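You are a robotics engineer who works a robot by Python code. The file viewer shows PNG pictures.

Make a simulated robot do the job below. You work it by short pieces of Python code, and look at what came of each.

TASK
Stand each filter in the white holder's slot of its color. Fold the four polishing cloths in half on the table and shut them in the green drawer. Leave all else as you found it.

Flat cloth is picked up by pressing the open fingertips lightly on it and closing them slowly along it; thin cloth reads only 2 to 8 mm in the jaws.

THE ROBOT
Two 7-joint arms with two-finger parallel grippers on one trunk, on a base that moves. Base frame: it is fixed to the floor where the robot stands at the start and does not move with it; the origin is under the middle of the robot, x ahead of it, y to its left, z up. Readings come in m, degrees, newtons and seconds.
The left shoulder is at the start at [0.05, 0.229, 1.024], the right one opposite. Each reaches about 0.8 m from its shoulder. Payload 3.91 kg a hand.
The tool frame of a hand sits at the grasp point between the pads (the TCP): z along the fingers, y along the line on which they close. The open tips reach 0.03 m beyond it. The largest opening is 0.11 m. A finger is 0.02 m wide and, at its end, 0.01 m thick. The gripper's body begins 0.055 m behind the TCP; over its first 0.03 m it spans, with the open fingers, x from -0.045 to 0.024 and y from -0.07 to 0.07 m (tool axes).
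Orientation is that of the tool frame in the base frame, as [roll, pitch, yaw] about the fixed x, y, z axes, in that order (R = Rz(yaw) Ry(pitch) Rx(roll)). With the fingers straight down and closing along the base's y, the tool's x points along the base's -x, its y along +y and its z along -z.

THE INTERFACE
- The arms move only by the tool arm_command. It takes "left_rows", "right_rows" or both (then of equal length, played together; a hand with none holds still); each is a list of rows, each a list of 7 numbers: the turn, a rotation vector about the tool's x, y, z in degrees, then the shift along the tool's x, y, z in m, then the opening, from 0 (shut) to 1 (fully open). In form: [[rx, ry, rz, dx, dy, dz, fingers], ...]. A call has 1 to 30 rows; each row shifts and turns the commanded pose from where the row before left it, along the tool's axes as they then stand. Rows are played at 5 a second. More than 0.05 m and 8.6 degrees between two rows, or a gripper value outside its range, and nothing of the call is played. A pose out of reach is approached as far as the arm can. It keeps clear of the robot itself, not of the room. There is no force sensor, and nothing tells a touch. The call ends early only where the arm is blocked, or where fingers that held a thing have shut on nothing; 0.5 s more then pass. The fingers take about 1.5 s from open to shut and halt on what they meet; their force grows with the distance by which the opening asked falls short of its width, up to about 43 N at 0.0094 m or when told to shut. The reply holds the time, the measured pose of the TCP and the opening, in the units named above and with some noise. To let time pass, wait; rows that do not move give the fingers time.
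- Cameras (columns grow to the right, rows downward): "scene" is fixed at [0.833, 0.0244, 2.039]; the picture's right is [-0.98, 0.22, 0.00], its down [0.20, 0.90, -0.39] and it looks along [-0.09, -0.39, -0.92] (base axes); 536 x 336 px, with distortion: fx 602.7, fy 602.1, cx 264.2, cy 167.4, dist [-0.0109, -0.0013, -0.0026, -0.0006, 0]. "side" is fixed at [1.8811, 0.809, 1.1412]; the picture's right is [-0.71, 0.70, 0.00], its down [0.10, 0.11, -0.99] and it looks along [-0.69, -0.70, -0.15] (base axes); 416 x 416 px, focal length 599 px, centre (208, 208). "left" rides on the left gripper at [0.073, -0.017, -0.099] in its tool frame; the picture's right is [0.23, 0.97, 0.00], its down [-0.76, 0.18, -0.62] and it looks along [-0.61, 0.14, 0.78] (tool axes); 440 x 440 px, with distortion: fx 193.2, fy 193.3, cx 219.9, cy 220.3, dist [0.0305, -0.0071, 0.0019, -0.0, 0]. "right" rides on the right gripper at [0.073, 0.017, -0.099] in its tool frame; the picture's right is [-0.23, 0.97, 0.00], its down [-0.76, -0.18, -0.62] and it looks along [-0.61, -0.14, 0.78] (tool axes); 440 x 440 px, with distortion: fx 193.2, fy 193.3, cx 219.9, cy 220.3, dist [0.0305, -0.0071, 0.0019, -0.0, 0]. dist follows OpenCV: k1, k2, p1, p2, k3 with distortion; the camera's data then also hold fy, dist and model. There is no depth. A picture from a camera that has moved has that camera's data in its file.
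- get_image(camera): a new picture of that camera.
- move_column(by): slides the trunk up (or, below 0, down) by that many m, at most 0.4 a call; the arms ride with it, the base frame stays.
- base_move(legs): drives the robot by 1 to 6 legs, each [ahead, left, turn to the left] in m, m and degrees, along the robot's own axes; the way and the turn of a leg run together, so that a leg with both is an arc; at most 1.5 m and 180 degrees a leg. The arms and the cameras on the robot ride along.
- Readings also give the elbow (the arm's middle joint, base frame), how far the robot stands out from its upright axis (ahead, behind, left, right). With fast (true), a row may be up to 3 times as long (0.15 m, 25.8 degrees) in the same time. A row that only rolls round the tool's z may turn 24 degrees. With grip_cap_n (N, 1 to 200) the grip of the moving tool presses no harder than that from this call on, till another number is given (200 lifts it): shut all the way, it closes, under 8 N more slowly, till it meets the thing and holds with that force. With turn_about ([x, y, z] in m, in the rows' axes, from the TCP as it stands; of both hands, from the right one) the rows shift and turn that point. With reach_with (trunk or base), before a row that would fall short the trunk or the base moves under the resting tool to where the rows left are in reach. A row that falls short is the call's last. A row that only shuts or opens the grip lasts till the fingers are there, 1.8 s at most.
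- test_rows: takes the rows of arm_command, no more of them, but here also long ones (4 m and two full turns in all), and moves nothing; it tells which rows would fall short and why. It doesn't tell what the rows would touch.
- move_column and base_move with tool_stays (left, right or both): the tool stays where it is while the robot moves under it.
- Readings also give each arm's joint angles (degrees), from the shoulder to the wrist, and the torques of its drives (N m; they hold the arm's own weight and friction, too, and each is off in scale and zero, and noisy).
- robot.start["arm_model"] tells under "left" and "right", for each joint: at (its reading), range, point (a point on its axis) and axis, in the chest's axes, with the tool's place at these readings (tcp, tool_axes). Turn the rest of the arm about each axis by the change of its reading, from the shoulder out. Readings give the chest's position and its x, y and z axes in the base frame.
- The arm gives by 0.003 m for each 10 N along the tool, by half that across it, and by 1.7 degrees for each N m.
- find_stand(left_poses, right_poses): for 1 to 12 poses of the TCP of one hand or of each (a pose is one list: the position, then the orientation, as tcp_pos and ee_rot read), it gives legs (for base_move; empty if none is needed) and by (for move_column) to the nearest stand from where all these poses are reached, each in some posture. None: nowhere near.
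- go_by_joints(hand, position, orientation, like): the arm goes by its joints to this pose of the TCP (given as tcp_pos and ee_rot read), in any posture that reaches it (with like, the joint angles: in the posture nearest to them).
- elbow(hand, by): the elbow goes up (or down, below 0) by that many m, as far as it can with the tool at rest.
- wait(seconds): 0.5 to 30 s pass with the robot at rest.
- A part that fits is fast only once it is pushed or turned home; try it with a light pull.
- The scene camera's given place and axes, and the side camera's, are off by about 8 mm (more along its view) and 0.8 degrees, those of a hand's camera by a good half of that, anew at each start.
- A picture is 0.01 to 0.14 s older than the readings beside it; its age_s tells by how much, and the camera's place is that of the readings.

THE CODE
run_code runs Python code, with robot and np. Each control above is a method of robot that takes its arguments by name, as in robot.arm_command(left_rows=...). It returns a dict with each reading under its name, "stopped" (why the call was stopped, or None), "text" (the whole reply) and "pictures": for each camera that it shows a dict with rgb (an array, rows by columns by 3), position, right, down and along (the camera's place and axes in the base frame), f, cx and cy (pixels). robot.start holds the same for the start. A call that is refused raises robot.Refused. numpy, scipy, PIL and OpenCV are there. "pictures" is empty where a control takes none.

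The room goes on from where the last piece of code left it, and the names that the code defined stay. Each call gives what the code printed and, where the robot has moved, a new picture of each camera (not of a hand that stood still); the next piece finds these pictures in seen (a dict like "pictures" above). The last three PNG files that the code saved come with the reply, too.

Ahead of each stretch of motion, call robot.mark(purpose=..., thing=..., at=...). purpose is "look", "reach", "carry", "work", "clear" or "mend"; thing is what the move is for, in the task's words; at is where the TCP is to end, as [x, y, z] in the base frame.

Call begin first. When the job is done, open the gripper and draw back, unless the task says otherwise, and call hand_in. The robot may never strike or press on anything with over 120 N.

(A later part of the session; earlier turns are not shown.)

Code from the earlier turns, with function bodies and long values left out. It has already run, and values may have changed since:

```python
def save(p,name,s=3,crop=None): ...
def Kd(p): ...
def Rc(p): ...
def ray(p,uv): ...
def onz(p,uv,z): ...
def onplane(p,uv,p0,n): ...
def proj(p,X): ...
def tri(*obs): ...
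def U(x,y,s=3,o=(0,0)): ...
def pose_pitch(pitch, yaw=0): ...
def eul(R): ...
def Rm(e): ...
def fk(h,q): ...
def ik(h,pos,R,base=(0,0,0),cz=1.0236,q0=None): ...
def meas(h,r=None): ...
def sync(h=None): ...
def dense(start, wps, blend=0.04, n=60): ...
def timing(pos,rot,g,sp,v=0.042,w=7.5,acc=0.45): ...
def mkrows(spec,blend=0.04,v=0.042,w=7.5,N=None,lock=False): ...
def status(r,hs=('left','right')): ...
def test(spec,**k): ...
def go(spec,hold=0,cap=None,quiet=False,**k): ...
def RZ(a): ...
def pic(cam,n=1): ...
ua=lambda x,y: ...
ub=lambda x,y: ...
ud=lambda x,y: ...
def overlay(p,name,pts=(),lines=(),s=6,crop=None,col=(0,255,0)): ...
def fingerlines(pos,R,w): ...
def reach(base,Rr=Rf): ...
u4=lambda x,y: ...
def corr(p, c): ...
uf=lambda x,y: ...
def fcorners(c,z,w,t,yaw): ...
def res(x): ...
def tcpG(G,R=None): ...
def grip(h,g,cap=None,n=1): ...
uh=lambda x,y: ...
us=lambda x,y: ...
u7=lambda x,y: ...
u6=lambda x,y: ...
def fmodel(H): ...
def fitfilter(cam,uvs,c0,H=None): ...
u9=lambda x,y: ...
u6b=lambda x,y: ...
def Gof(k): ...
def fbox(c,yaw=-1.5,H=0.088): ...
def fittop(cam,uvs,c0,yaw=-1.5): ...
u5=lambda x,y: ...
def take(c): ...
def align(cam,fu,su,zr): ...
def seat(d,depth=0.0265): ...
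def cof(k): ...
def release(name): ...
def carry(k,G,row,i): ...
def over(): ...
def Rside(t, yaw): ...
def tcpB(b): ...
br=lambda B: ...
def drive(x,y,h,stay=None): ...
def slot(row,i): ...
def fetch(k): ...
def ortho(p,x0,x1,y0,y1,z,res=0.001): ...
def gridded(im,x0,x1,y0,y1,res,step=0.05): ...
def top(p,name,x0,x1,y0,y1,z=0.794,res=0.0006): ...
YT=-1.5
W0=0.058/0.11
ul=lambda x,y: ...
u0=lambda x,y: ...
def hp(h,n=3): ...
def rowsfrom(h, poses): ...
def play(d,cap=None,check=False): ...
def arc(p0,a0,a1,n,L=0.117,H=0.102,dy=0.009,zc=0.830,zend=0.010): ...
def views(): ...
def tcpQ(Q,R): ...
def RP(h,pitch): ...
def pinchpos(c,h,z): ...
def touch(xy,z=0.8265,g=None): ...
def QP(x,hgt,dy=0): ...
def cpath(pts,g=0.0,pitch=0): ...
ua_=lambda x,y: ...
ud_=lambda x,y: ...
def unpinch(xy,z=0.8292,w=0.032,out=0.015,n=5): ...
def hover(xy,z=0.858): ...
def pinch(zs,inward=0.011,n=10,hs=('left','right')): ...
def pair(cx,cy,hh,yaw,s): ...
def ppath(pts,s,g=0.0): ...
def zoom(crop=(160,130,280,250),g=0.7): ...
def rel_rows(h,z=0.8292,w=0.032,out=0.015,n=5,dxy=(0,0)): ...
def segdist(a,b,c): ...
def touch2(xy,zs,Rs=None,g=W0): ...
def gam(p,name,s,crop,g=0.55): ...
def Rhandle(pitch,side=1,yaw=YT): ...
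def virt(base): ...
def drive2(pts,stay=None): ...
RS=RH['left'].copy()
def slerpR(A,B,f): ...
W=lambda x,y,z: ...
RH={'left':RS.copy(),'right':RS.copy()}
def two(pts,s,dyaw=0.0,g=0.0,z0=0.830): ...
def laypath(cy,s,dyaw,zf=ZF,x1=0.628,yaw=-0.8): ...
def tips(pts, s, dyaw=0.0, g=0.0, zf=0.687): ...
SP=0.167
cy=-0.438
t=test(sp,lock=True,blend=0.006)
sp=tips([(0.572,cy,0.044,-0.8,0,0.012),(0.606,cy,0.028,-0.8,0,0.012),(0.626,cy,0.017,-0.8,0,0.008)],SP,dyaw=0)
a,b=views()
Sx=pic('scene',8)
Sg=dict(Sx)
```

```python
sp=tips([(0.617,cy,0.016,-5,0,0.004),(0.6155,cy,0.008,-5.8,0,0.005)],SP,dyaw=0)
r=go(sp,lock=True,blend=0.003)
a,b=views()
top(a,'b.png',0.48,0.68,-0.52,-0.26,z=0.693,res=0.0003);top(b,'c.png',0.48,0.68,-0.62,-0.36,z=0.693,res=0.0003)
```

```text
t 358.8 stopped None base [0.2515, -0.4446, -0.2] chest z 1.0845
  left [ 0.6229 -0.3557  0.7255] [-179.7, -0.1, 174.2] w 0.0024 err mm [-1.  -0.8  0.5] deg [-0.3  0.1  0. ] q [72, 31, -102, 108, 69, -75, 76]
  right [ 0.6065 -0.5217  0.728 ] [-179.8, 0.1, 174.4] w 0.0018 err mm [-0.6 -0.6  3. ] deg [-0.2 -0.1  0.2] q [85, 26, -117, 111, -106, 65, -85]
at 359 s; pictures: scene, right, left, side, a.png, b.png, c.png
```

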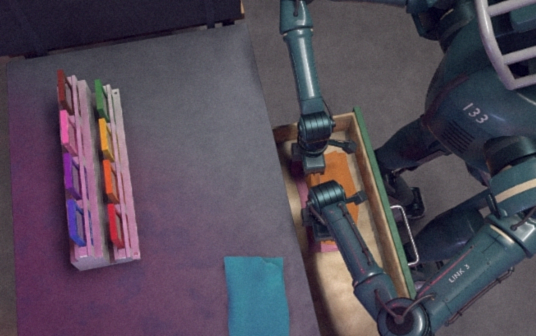

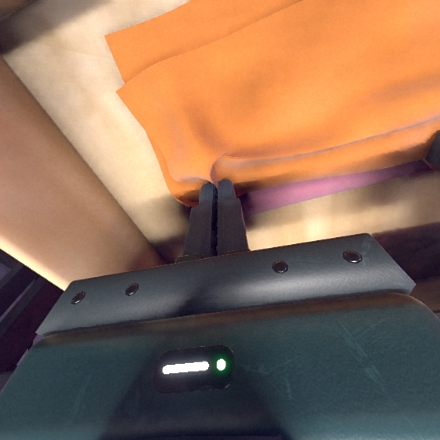

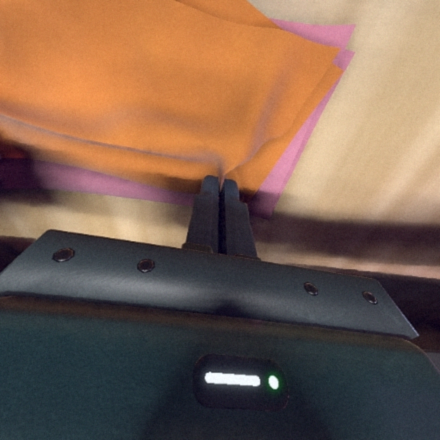

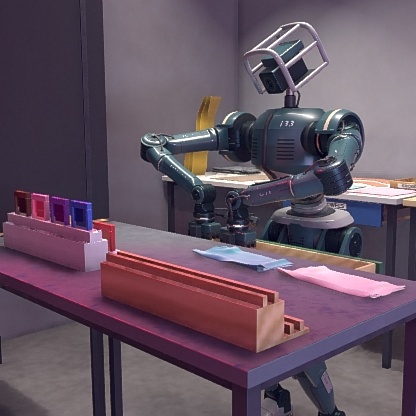

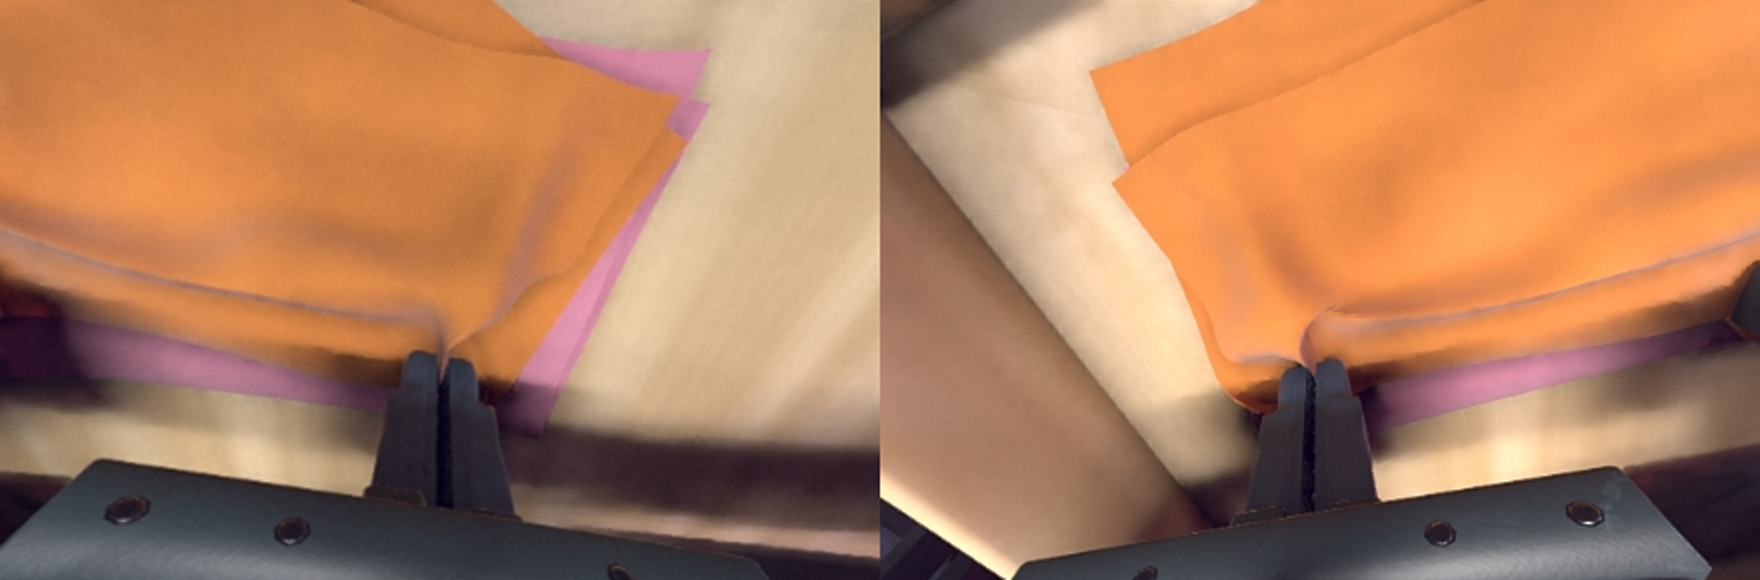

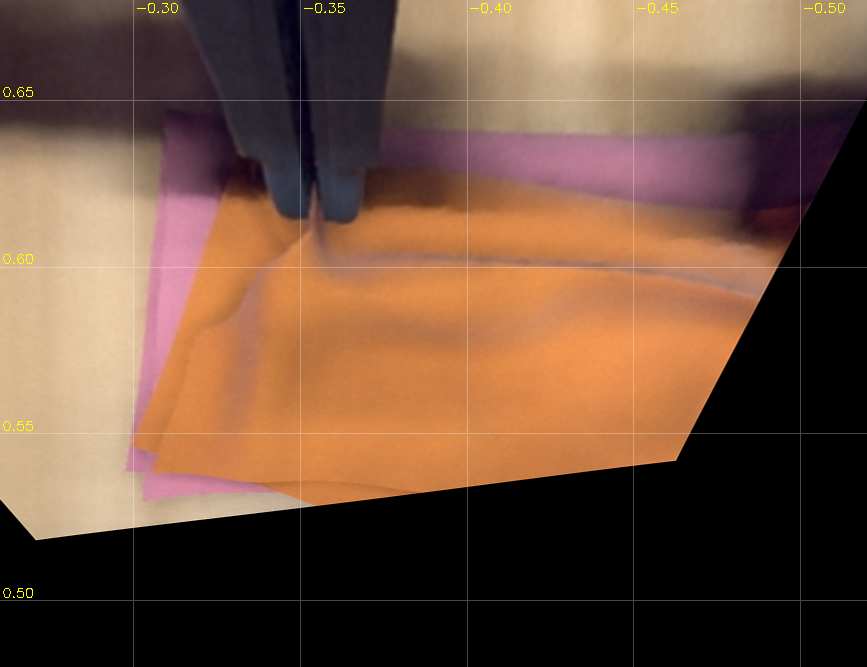

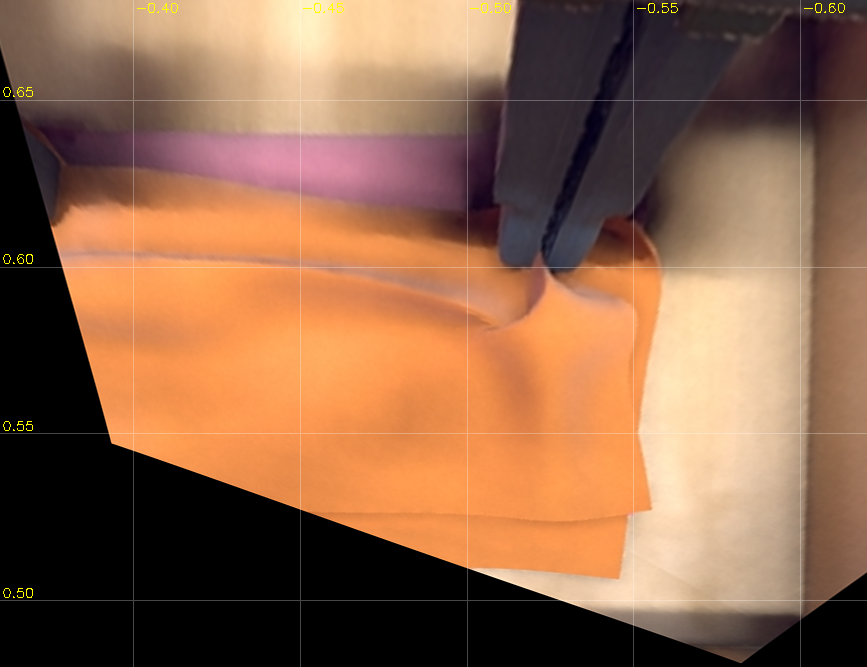

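```python
robot.mark(purpose='clear',thing='orange polishing cloth',at=[0.62,-0.34,0.87])
def release(zl,zr,w=0.040,ol=0.015,orr=0.014):
    pl=rel_rows('left',z=zl,w=w,out=ol,n=6)[1:];pr=rel_rows('right',z=zr,w=w,out=orr,n=6)[1:]
    for ps in(pl,pr):
        e=ps[-1];ps[-1]=(e[0]+[-0.002,0,0.012],e[1],e[2]);ps+=[(e[0]+[-0.004,0,0.05],e[1],0.45),(e[0]+[-0.004,0,0.085],e[1],W0),(e[0]+[-0.002,0,0.108],e[1],W0)]
    return play({'left':pl,'right':pr},check=True)
r=release(0.7215,0.7225)
a,b=views()
top(a,'b.png',0.48,0.68,-0.60,-0.26,z=0.693,res=0.0003);top(b,'c.png',0.48,0.68,-0.62,-0.28,z=0.693,res=0.0003)
```

```text
t 362.2 stopped None base [0.2515, -0.4446, -0.2] chest z 1.0824
  left [ 0.6226 -0.3404  0.8797] [-179.9, 0.1, 174.4] w 0.0574 err mm [-0.9 -0.4  0.2] deg [-0.1 -0.1  0.2] q [89, 36, -92, 119, 88, -88, 77]
  right [ 0.6033 -0.5355  0.8816] [179.9, -0.1, 174.4] w 0.0581 err mm [-0.3 -0.5  1.1] deg [0.1 0.1 0.2] q [102, 34, -105, 122, -86, 78, -89]
at 362 s; pictures: scene, right, left, side, a.png, b.png, c.png
```

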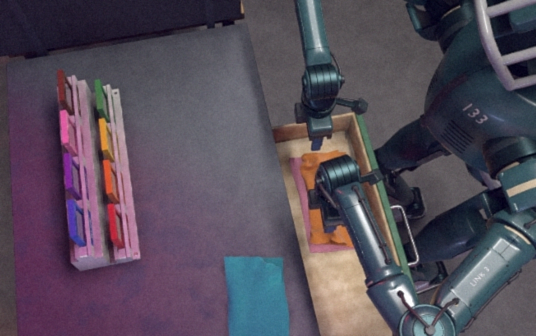

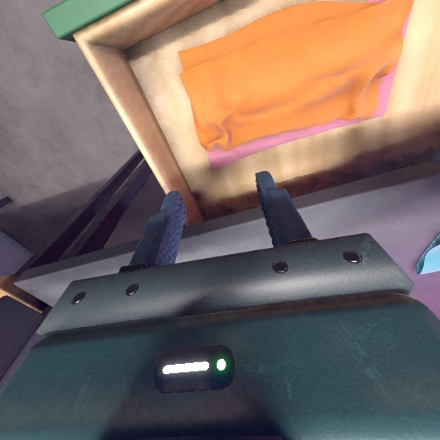

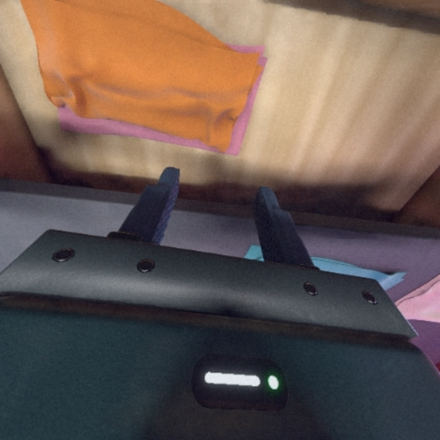

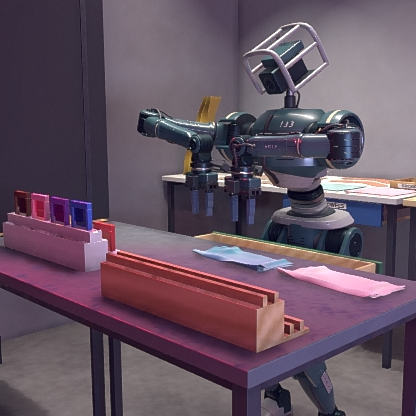

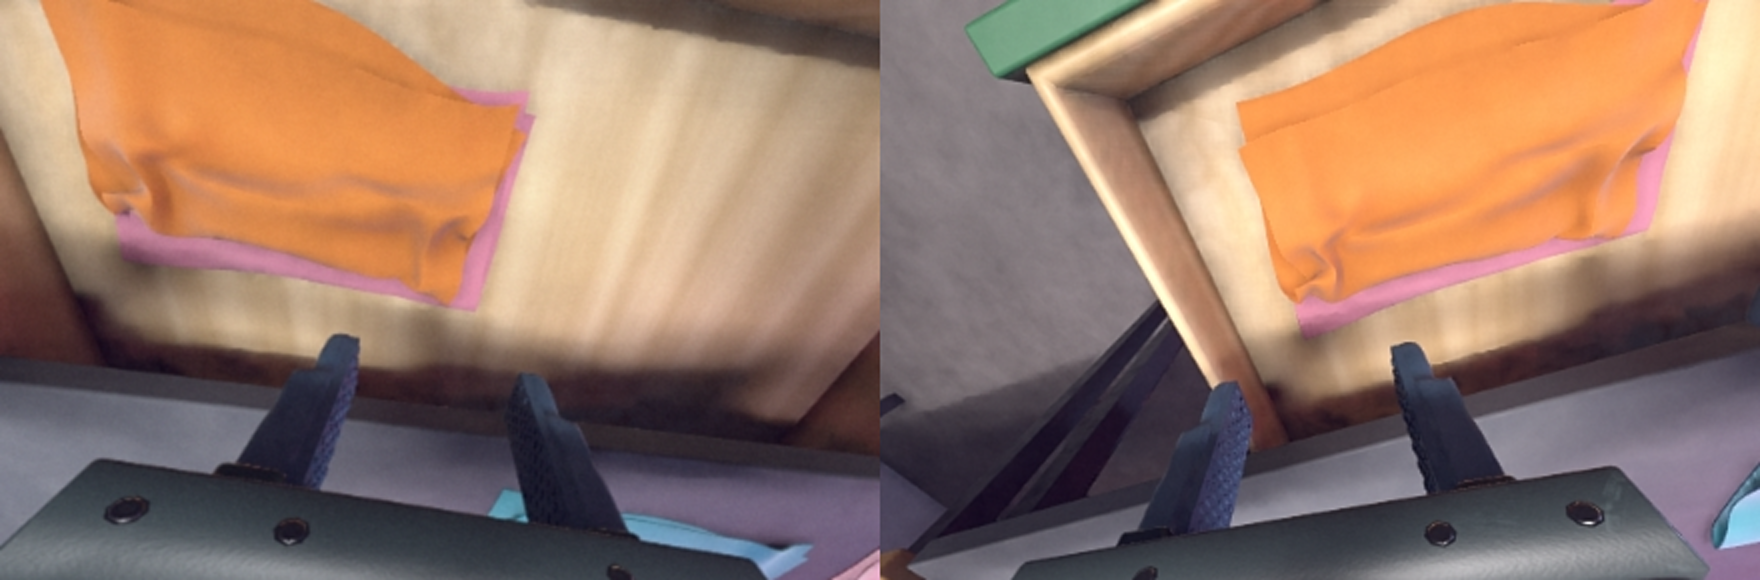

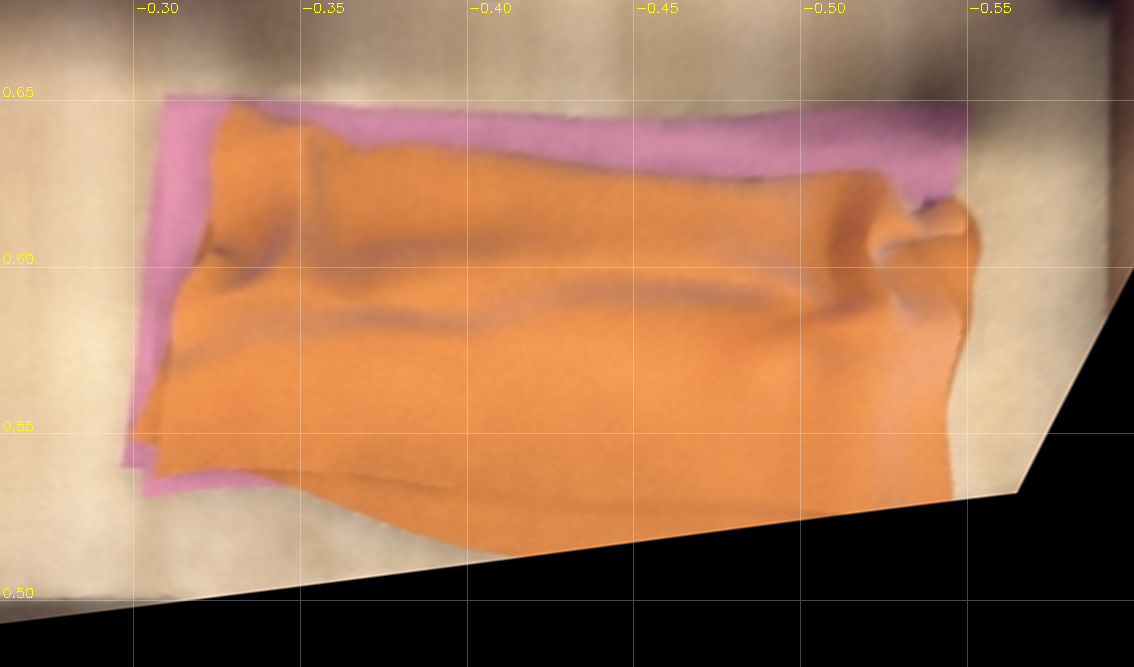

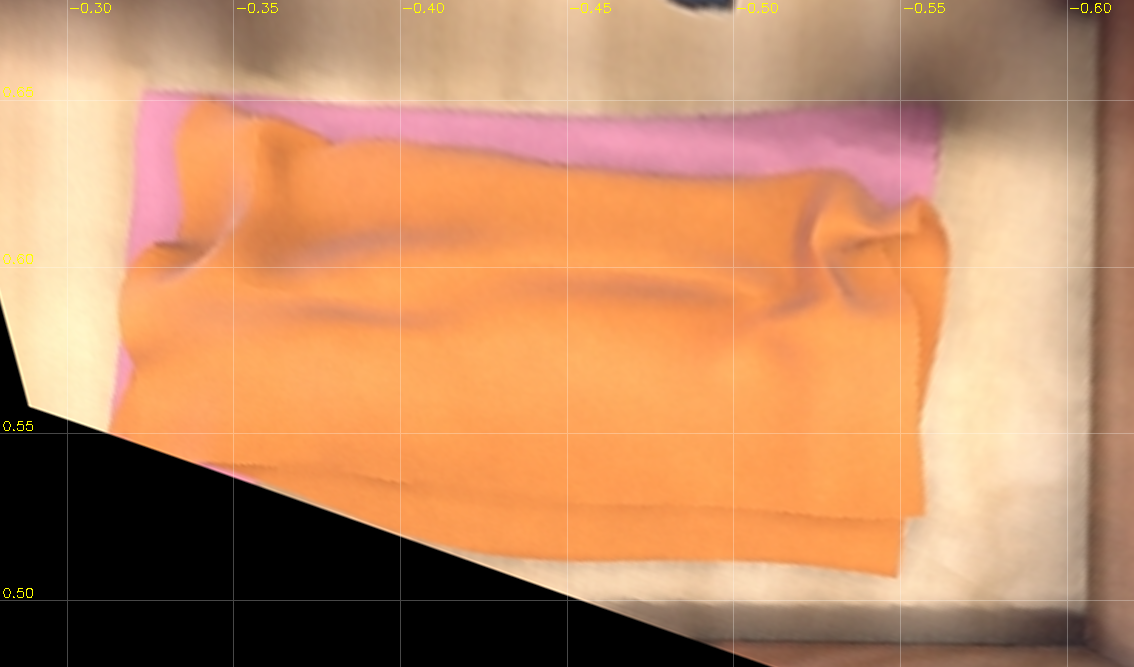

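```python
robot.mark(purpose='reach',thing='teal polishing cloth',at=[0.868,-0.10,0.866])
r=drive2([(0.253,-0.20,0)])
a,b=views()
Sx=pic('scene',5);top(Sx,'c.png',0.36,0.92,-0.72,-0.05,z=0.76,res=0.0007)
top(a,'b.png',0.42,0.72,-0.35,0.08,z=0.76,res=0.0005)
```

```text
t 364.8 stopped None base [0.251, -0.1965, -0.0] chest z 1.0827
  left [ 0.6241 -0.0931  0.8793] [-179.9, 0.1, 174.5] w 0.0574 err mm [0. 0. 0.] deg [0. 0. 0.] q [89, 36, -92, 119, 88, -88, 77]
  right [ 0.6053 -0.2883  0.8807] [-179.6, -0.2, 174.5] w 0.0581 err mm [0. 0. 0.] deg [0. 0. 0.] q [102, 33, -105, 121, -86, 78, -88]
at 365 s; pictures: scene, right, left, side, a.png, c.png, b.png
```

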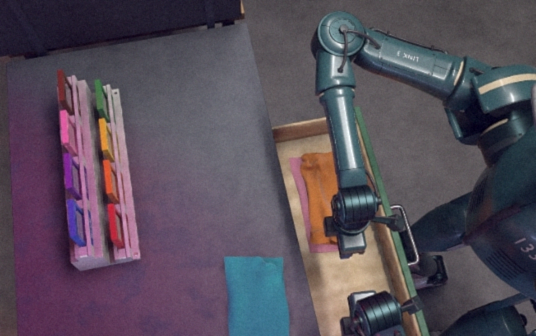

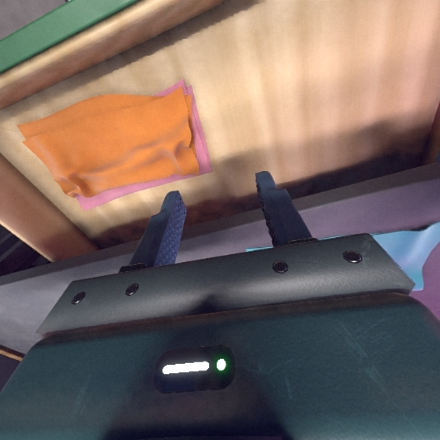

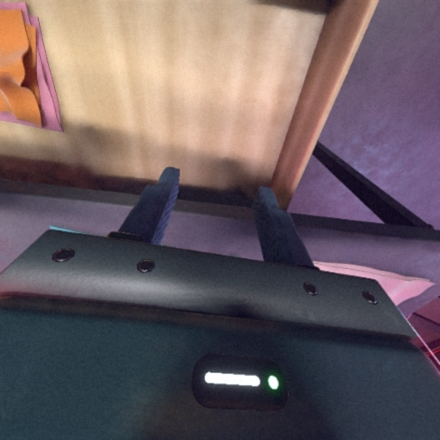

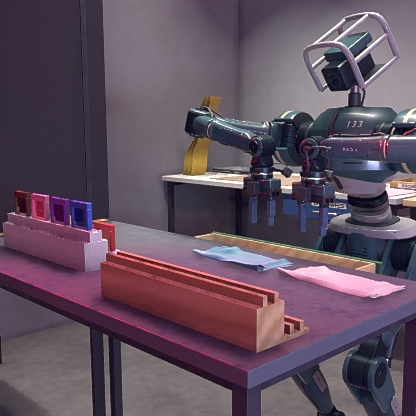

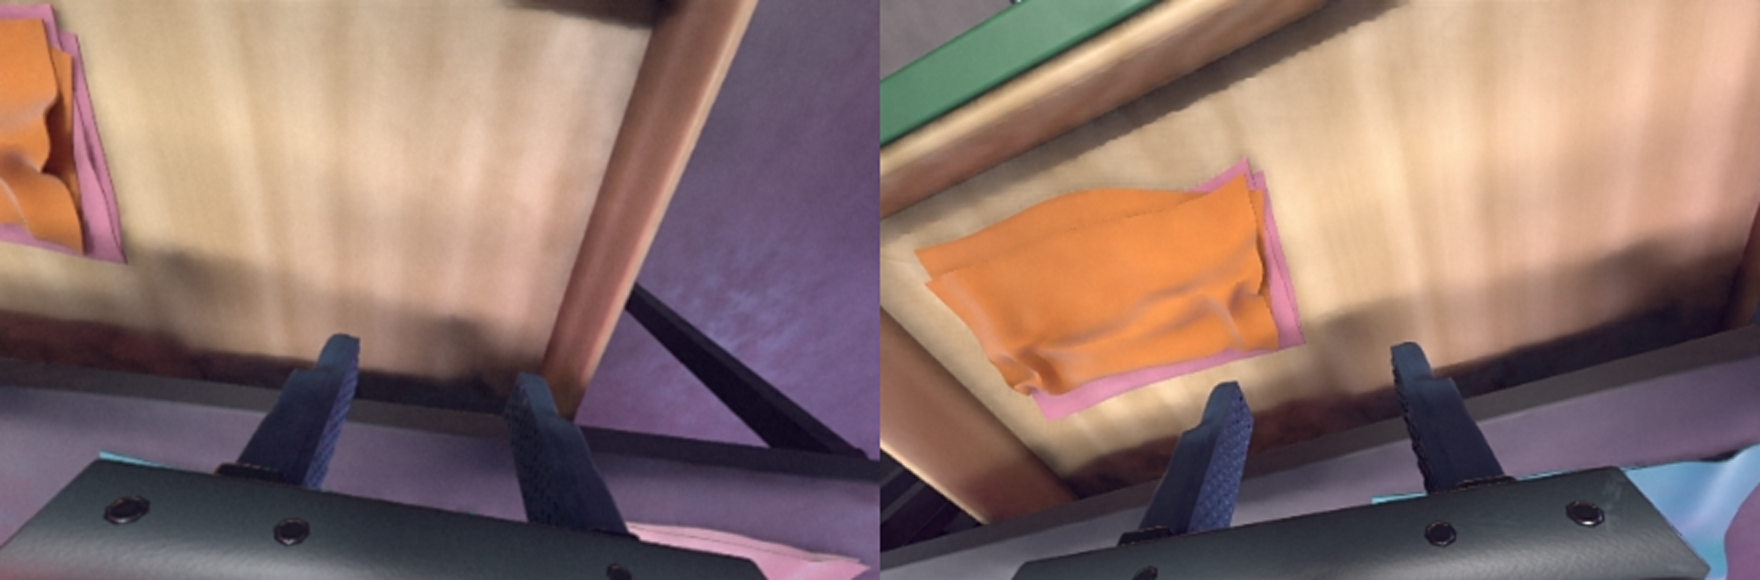

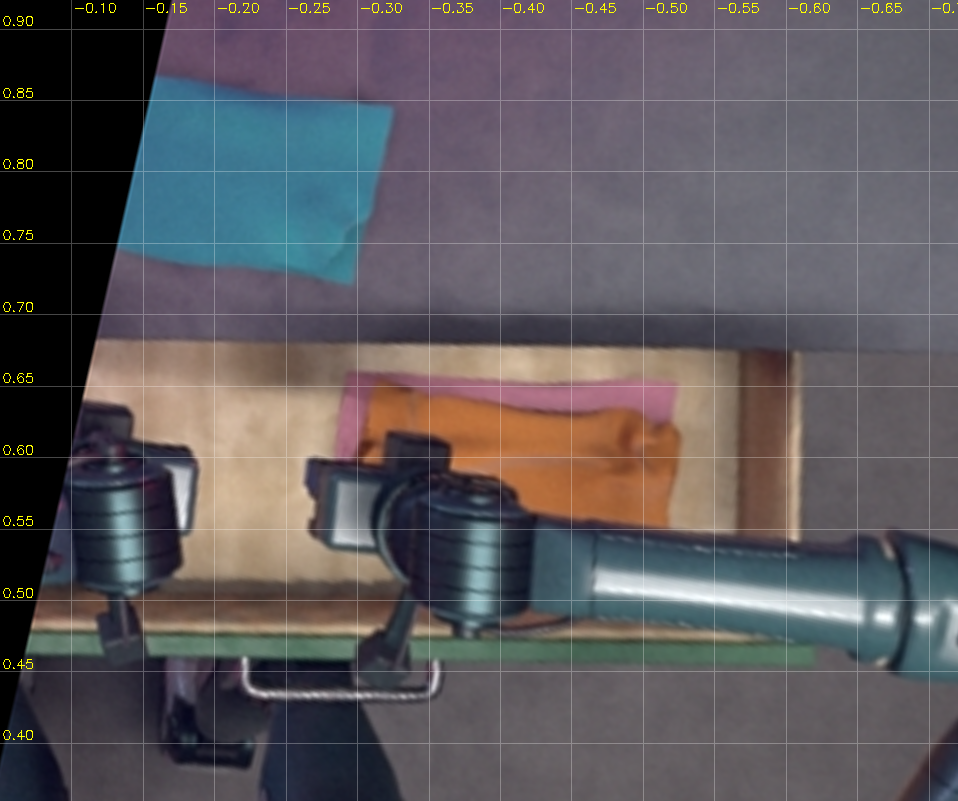

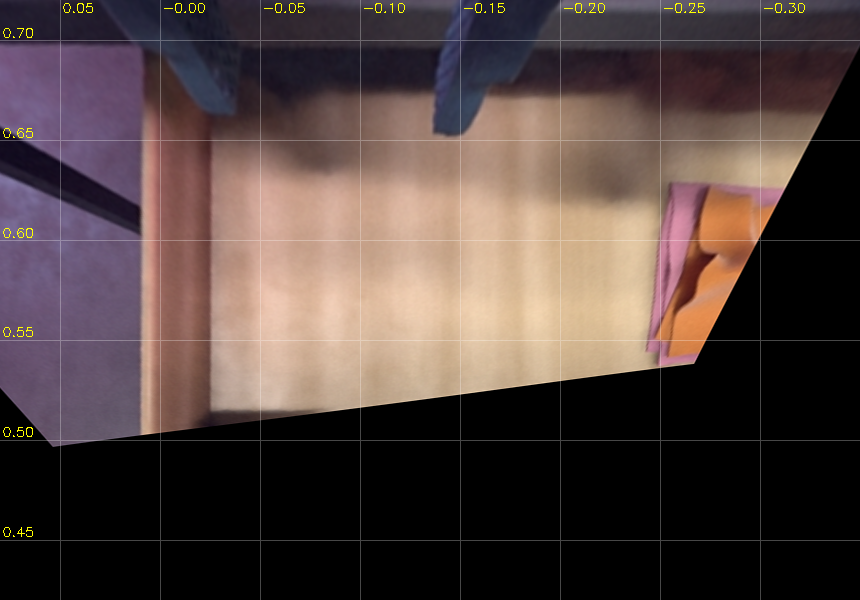

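```python
Rs={h:RZ(-8-YT)@RS for h in RH}
xy={'left':[0.866,-0.096],'right':[0.840,-0.273]}
sp={h:[(np.r_[xy[h],0.88]+[-0.05,0.0,0],Rs[h],W0),(np.r_[xy[h],0.868],Rs[h],W0,0.02)] for h in xy}
t=test(sp,lock=True,v=0.04)
if 'every row is in reach' in t['text']:
    r=go(sp,lock=True,v=0.04,hold=1)
    a,b=views()
    top(a,'b.png',0.73,0.91,-0.24,-0.01,z=0.806,res=0.00025);top(b,'c.png',0.71,0.89,-0.36,-0.13,z=0.806,res=0.00025)
```

```text
10 rows: every row is in reach
t 367.5 stopped None base [0.251, -0.1968, -0.0] chest z 1.083
  left [ 0.8661 -0.0966  0.8685] [180.0, -0.1, 172.2] w 0.0574 err mm [ 0.1 -0.6  0.5] deg [0.  0.1 0.2] q [88, 9, -90, 44, 88, -88, 28]
  right [ 0.8397 -0.2737  0.8682] [-179.9, -0.1, 171.9] w 0.0581 err mm [-0.3 -0.7  0.2] deg [-0.1  0.1 -0.1] q [93, 10, -102, 55, -80, 82, -129]
at 367 s; pictures: scene, right, left, side, a.png, b.png, c.png
```

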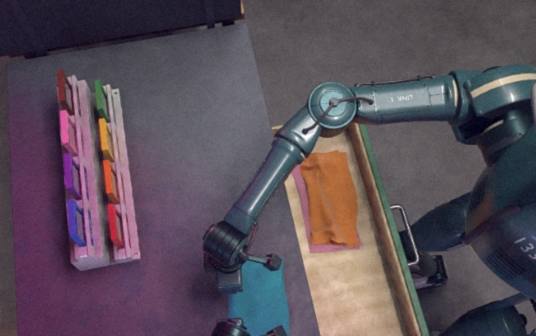

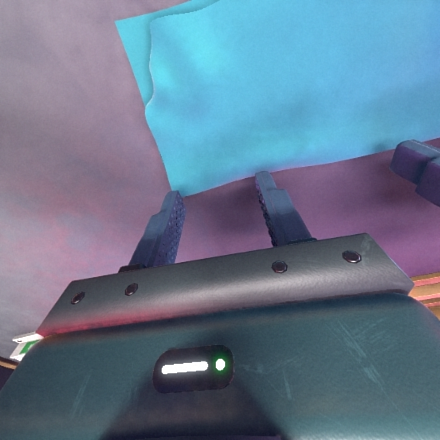

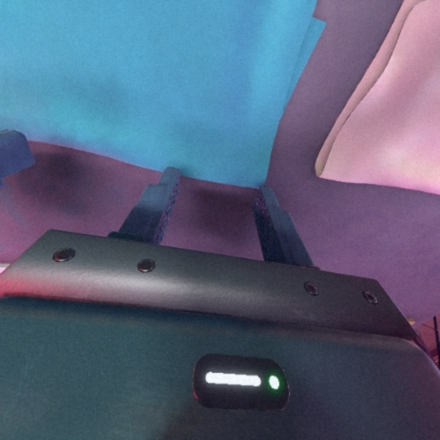

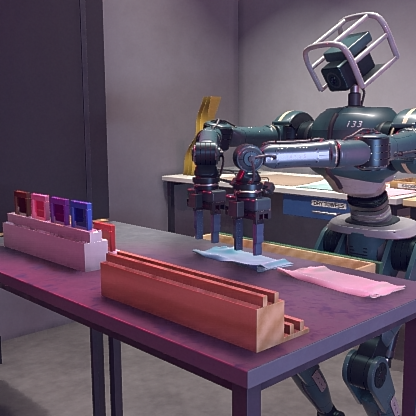

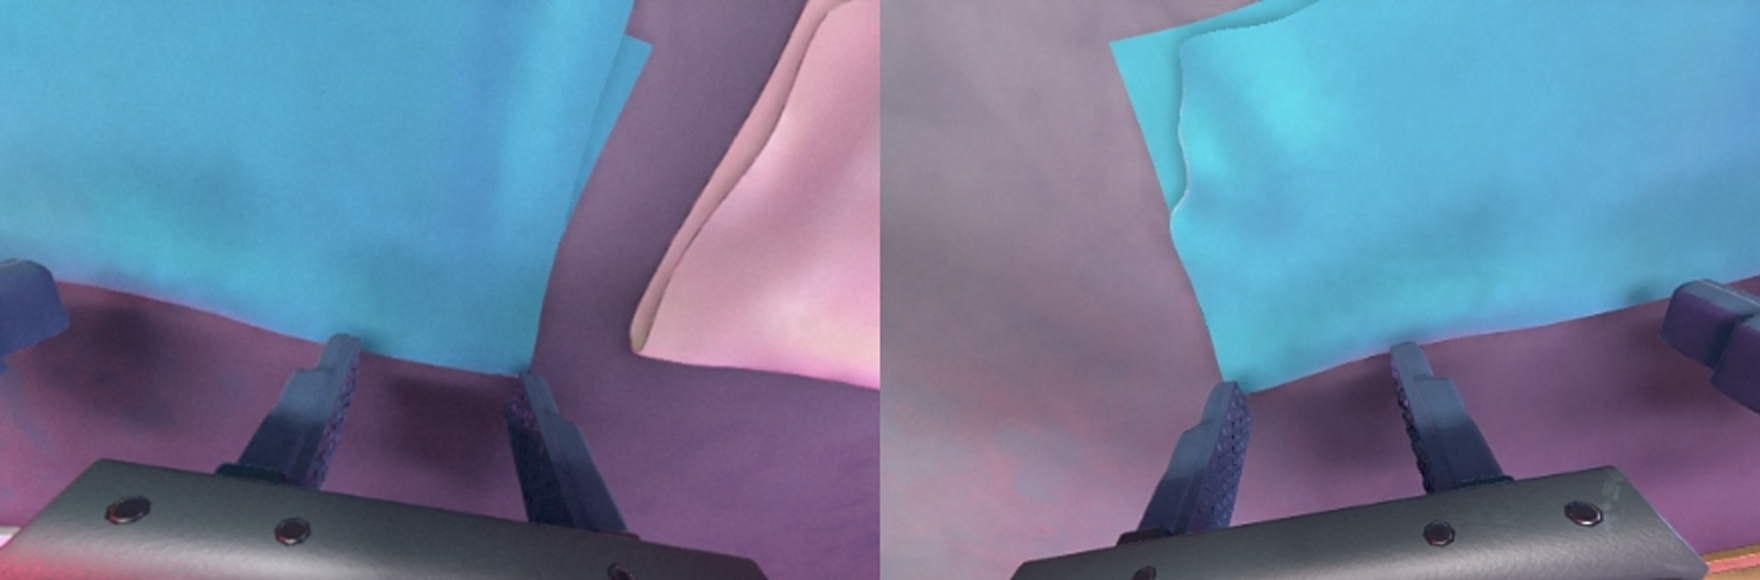

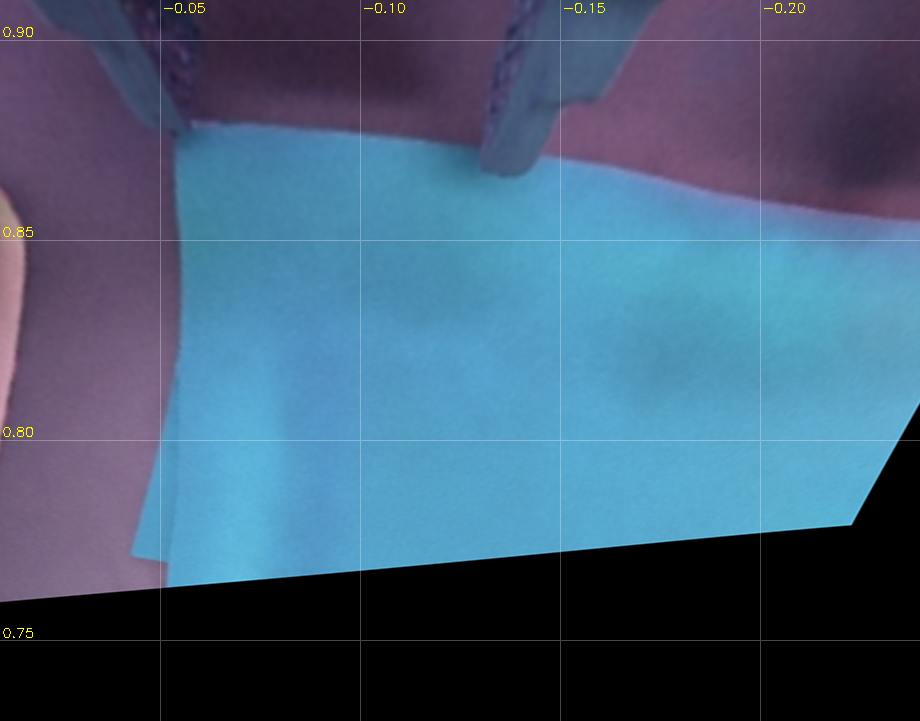

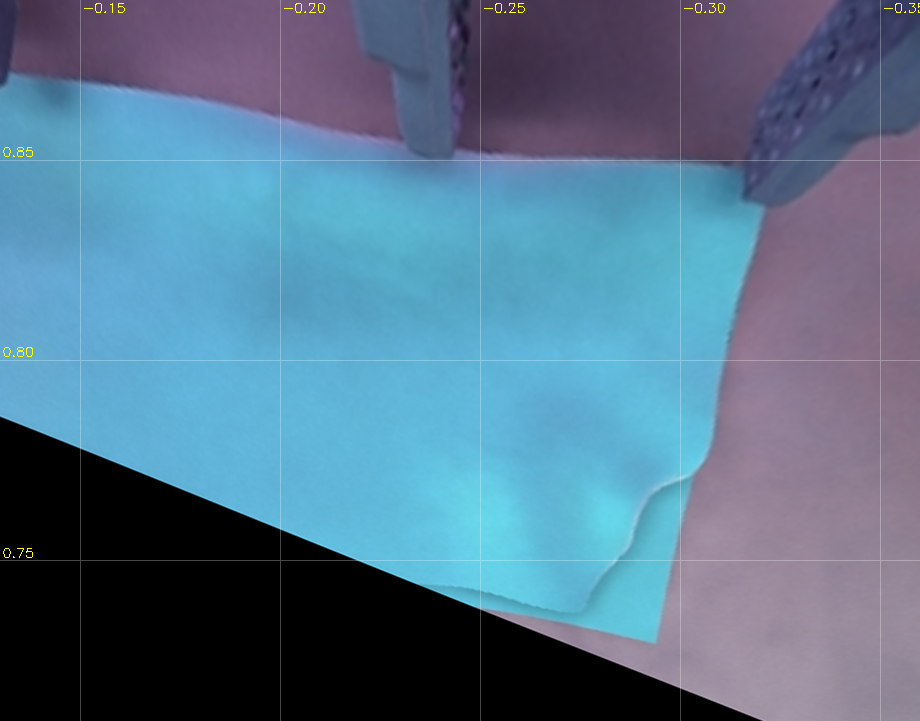

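```python
robot.mark(purpose='reach',thing='teal polishing cloth',at=[0.864,-0.105,0.83])
Rs={h:RZ(-5-YT)@RS for h in RH}
xy={'left':[0.8645,-0.0935],'right':[0.8405,-0.279]};zs={'left':0.8258,'right':0.8252}
zm=touch2(xy,zs,Rs);print(zm)
if all(0.003<zm[h]-zs[h]<0.0065 for h in zs):
    r=pinch({h:zm[h]-0.0048 for h in zs},inward=0.012,n=10)
L,R_=views()
```

```text
t 368.8 stopped None base [0.2511, -0.1968, -0.0] chest z 1.0833
  left [ 0.8644 -0.0944  0.8311] [179.6, 0.2, 174.8] w 0.0577 err mm [-0.1 -0.9  5.3] deg [ 0.4 -0.2 -0.2] q [84, 9, -90, 44, 86, -85, 30]
  right [ 0.8405 -0.2794  0.8295] [-179.7, 0.0, 174.7] w 0.0581 err mm [ 0.  -0.4  4.3] deg [-0.3  0.  -0.3] q [89, 10, -104, 53, -82, 79, -133]
{'left': np.float64(0.8311), 'right': np.float64(0.8295)}
t 371.3 stopped None base [0.251, -0.1968, -0.0] chest z 1.0826
  left [ 0.8641 -0.1054  0.8323] [-180.0, 0.2, 175.0] w 0.0084 err mm [-0.1  0.1  6. ] deg [-0.  -0.2 -0. ] q [85, 7, -92, 42, 89, -84, 30]
  right [ 0.8414 -0.269   0.8293] [-179.6, 0.6, 174.7] w 0.0024 err mm [ 0.6 -2.   4.6] deg [-0.5 -0.6 -0.3] q [89, 9, -104, 52, -83, 79, -132]
at 372 s; pictures: scene, right, left, side, a.png
```

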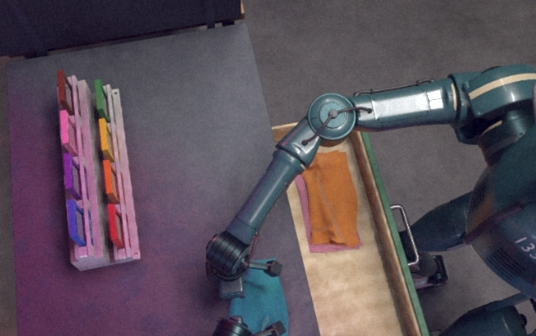

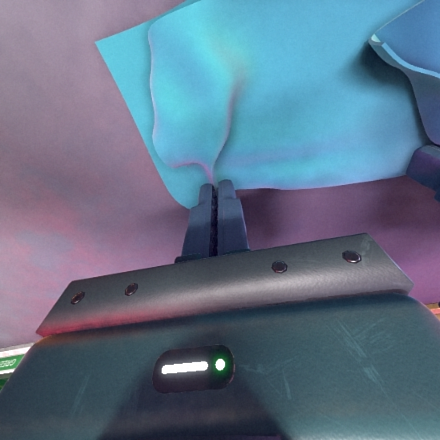

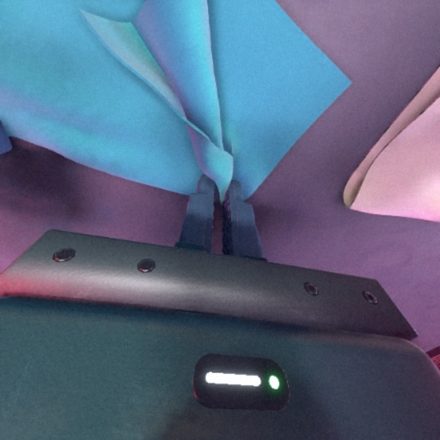

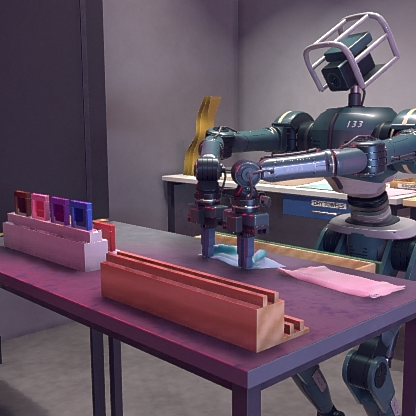

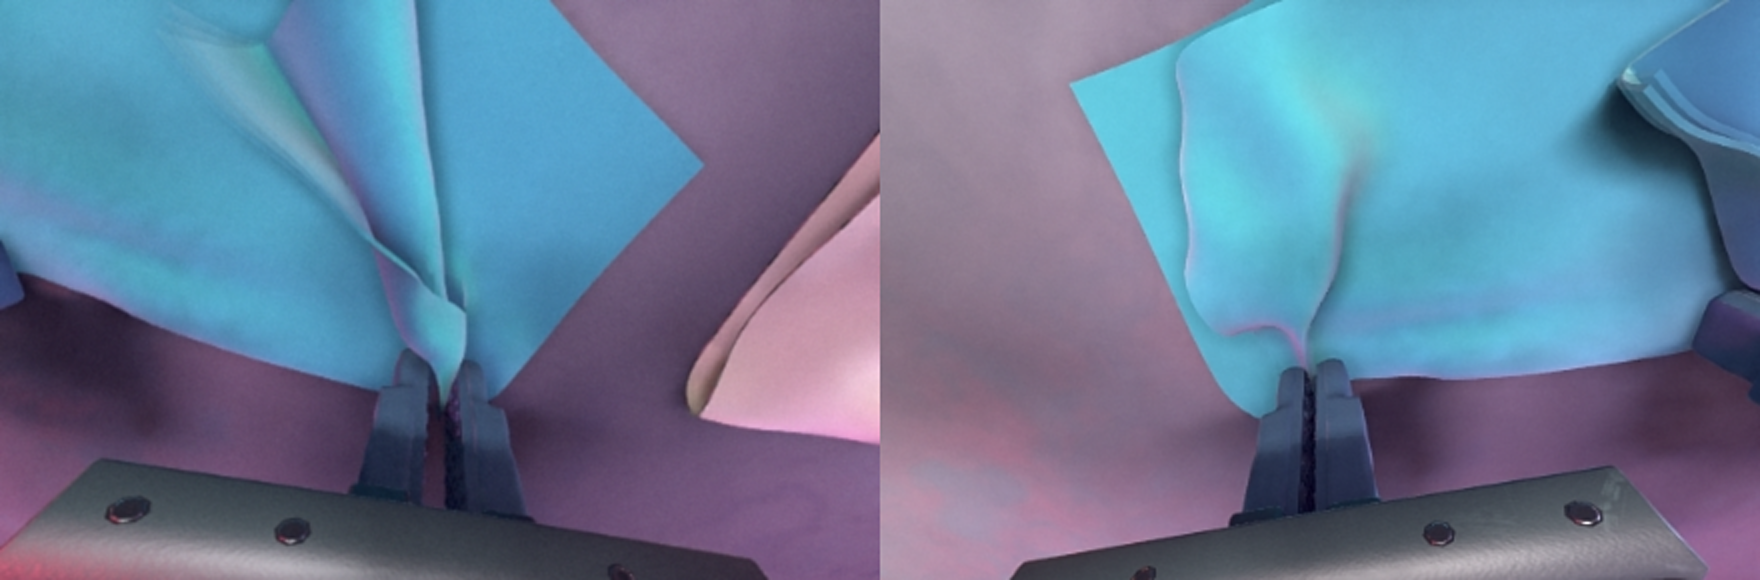

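```python
robot.mark(purpose='carry',thing='teal polishing cloth',at=[0.628,-0.078,0.72])
SP=0.164
sp=two([(0.8526,-0.187,0.005,-8,0.004),(0.846,-0.186,0.04,-8,0.013)],SP,dyaw=3)
r=go(sp,lock=True,blend=0.003)
L,R_=views()
sd=pic('side',5);gam(sd,'b.png',8,(180,200,310,290),0.8)
```

```text
t 373.3 stopped None base [0.251, -0.1968, -0.0] chest z 1.0825
  left [ 0.8572 -0.1062  0.8706] [-179.8, 0.0, 175.0] w 0.0035 err mm [-0.2 -1.4  0.6] deg [-0.2  0.  -0. ] q [88, 10, -90, 48, 89, -88, 34]
  right [ 0.8343 -0.2675  0.8708] [180.0, 0.3, 174.9] w 0.0028 err mm [-0.3 -0.3  0.8] deg [-0.  -0.3 -0.1] q [93, 11, -102, 57, -81, 82, -130]
at 374 s; pictures: scene, right, left, side, a.png, b.png
```

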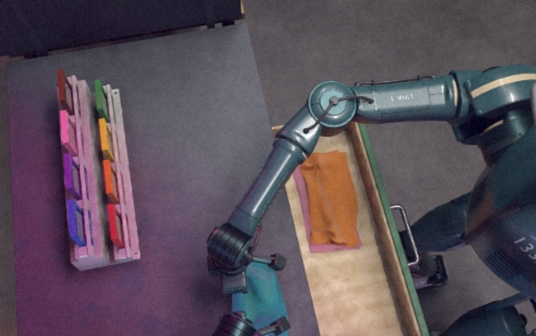

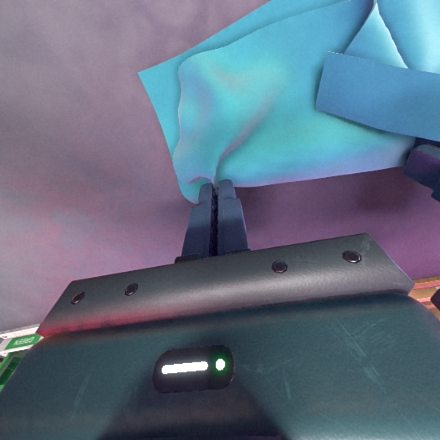

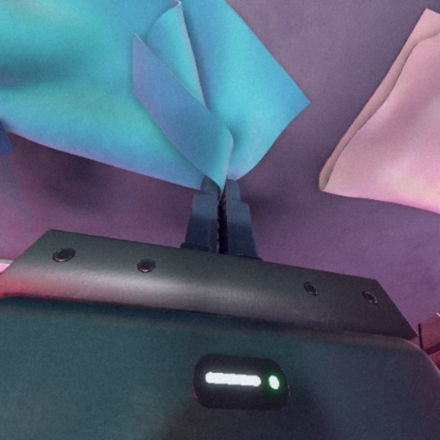

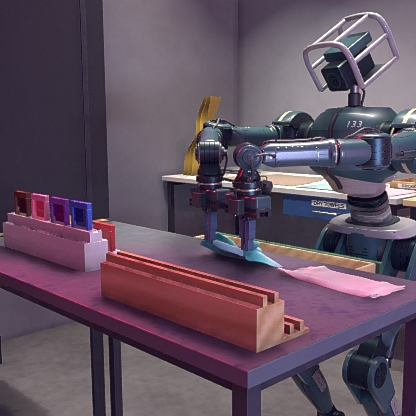

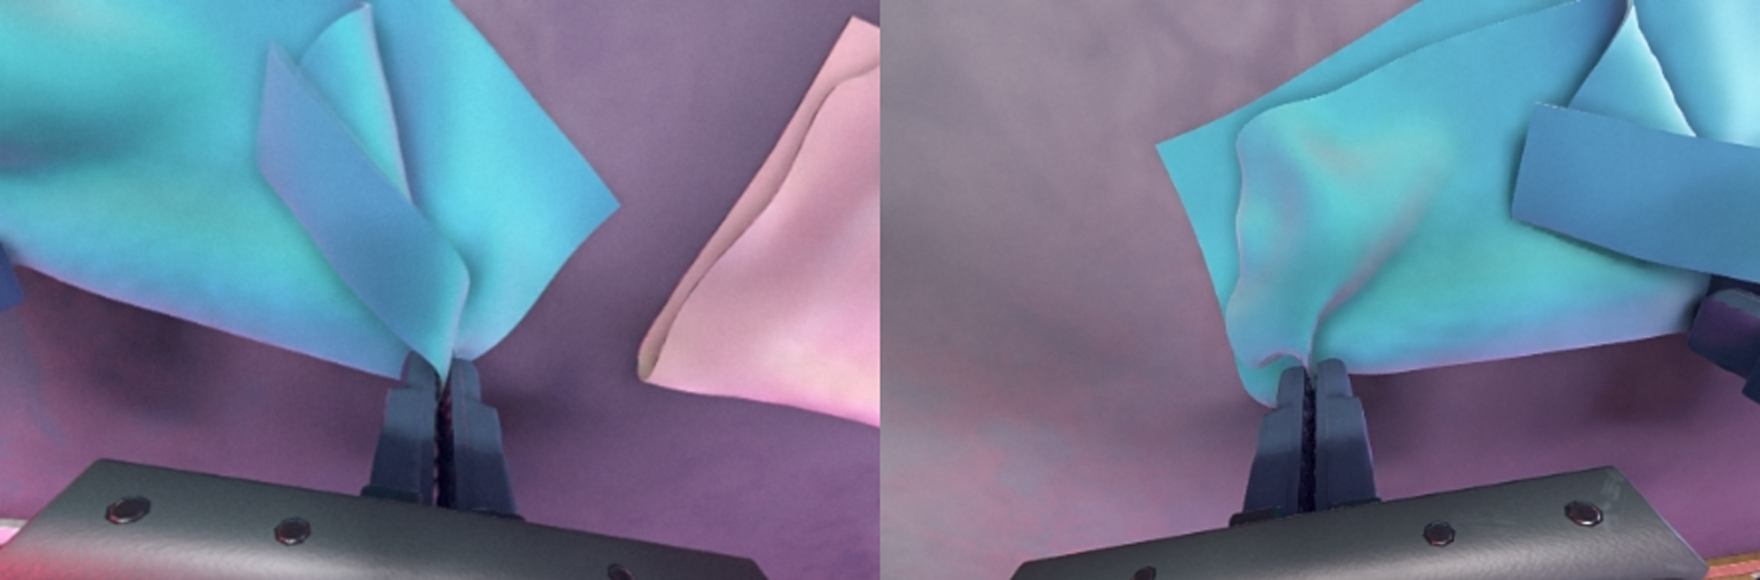

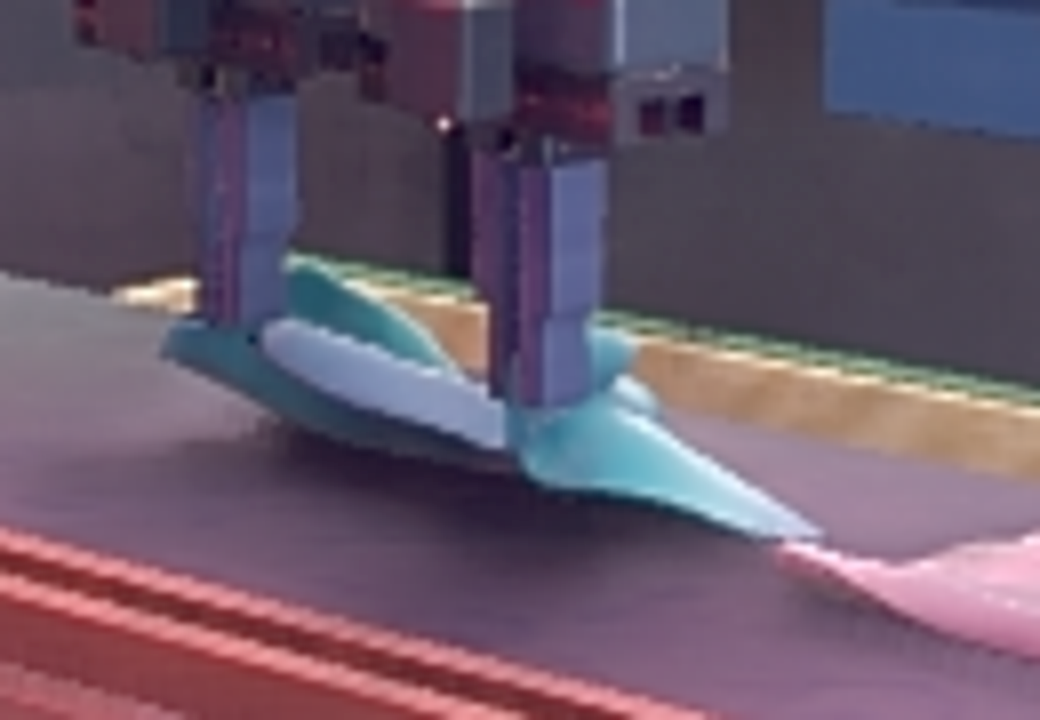

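```python
sp=tips([(0.826,-0.183,0.113+0.10,-7,0,0.02),(0.79,-0.175,0.113+0.158,-5,0,0.02)],SP,dyaw=3)
t=test(sp,lock=True,blend=0.025)
if 'every row is in reach' in t['text']:
    r=go(sp,lock=True,blend=0.025)
    L,R_=views()
    sd=pic('side',5);gam(sd,'b.png',8,(190,160,320,280),0.8)
```

```text
8 rows: every row is in reach
t 375.7 stopped None base [0.251, -0.1968, -0.0] chest z 1.0827
  left [ 0.7964 -0.0951  0.9891] [-179.7, 0.3, 177.7] w 0.0038 err mm [-0.7 -1.8  1.1] deg [-0.3 -0.3 -0.3] q [98, 21, -85, 71, 95, -99, 49]
  right [ 0.7823 -0.2563  0.9891] [179.8, 0.3, 177.8] w 0.0028 err mm [-0.6  0.4  1.1] deg [ 0.2 -0.3 -0.2] q [106, 16, -98, 72, -75, 92, -123]
at 377 s; pictures: scene, right, left, side, a.png, b.png
```

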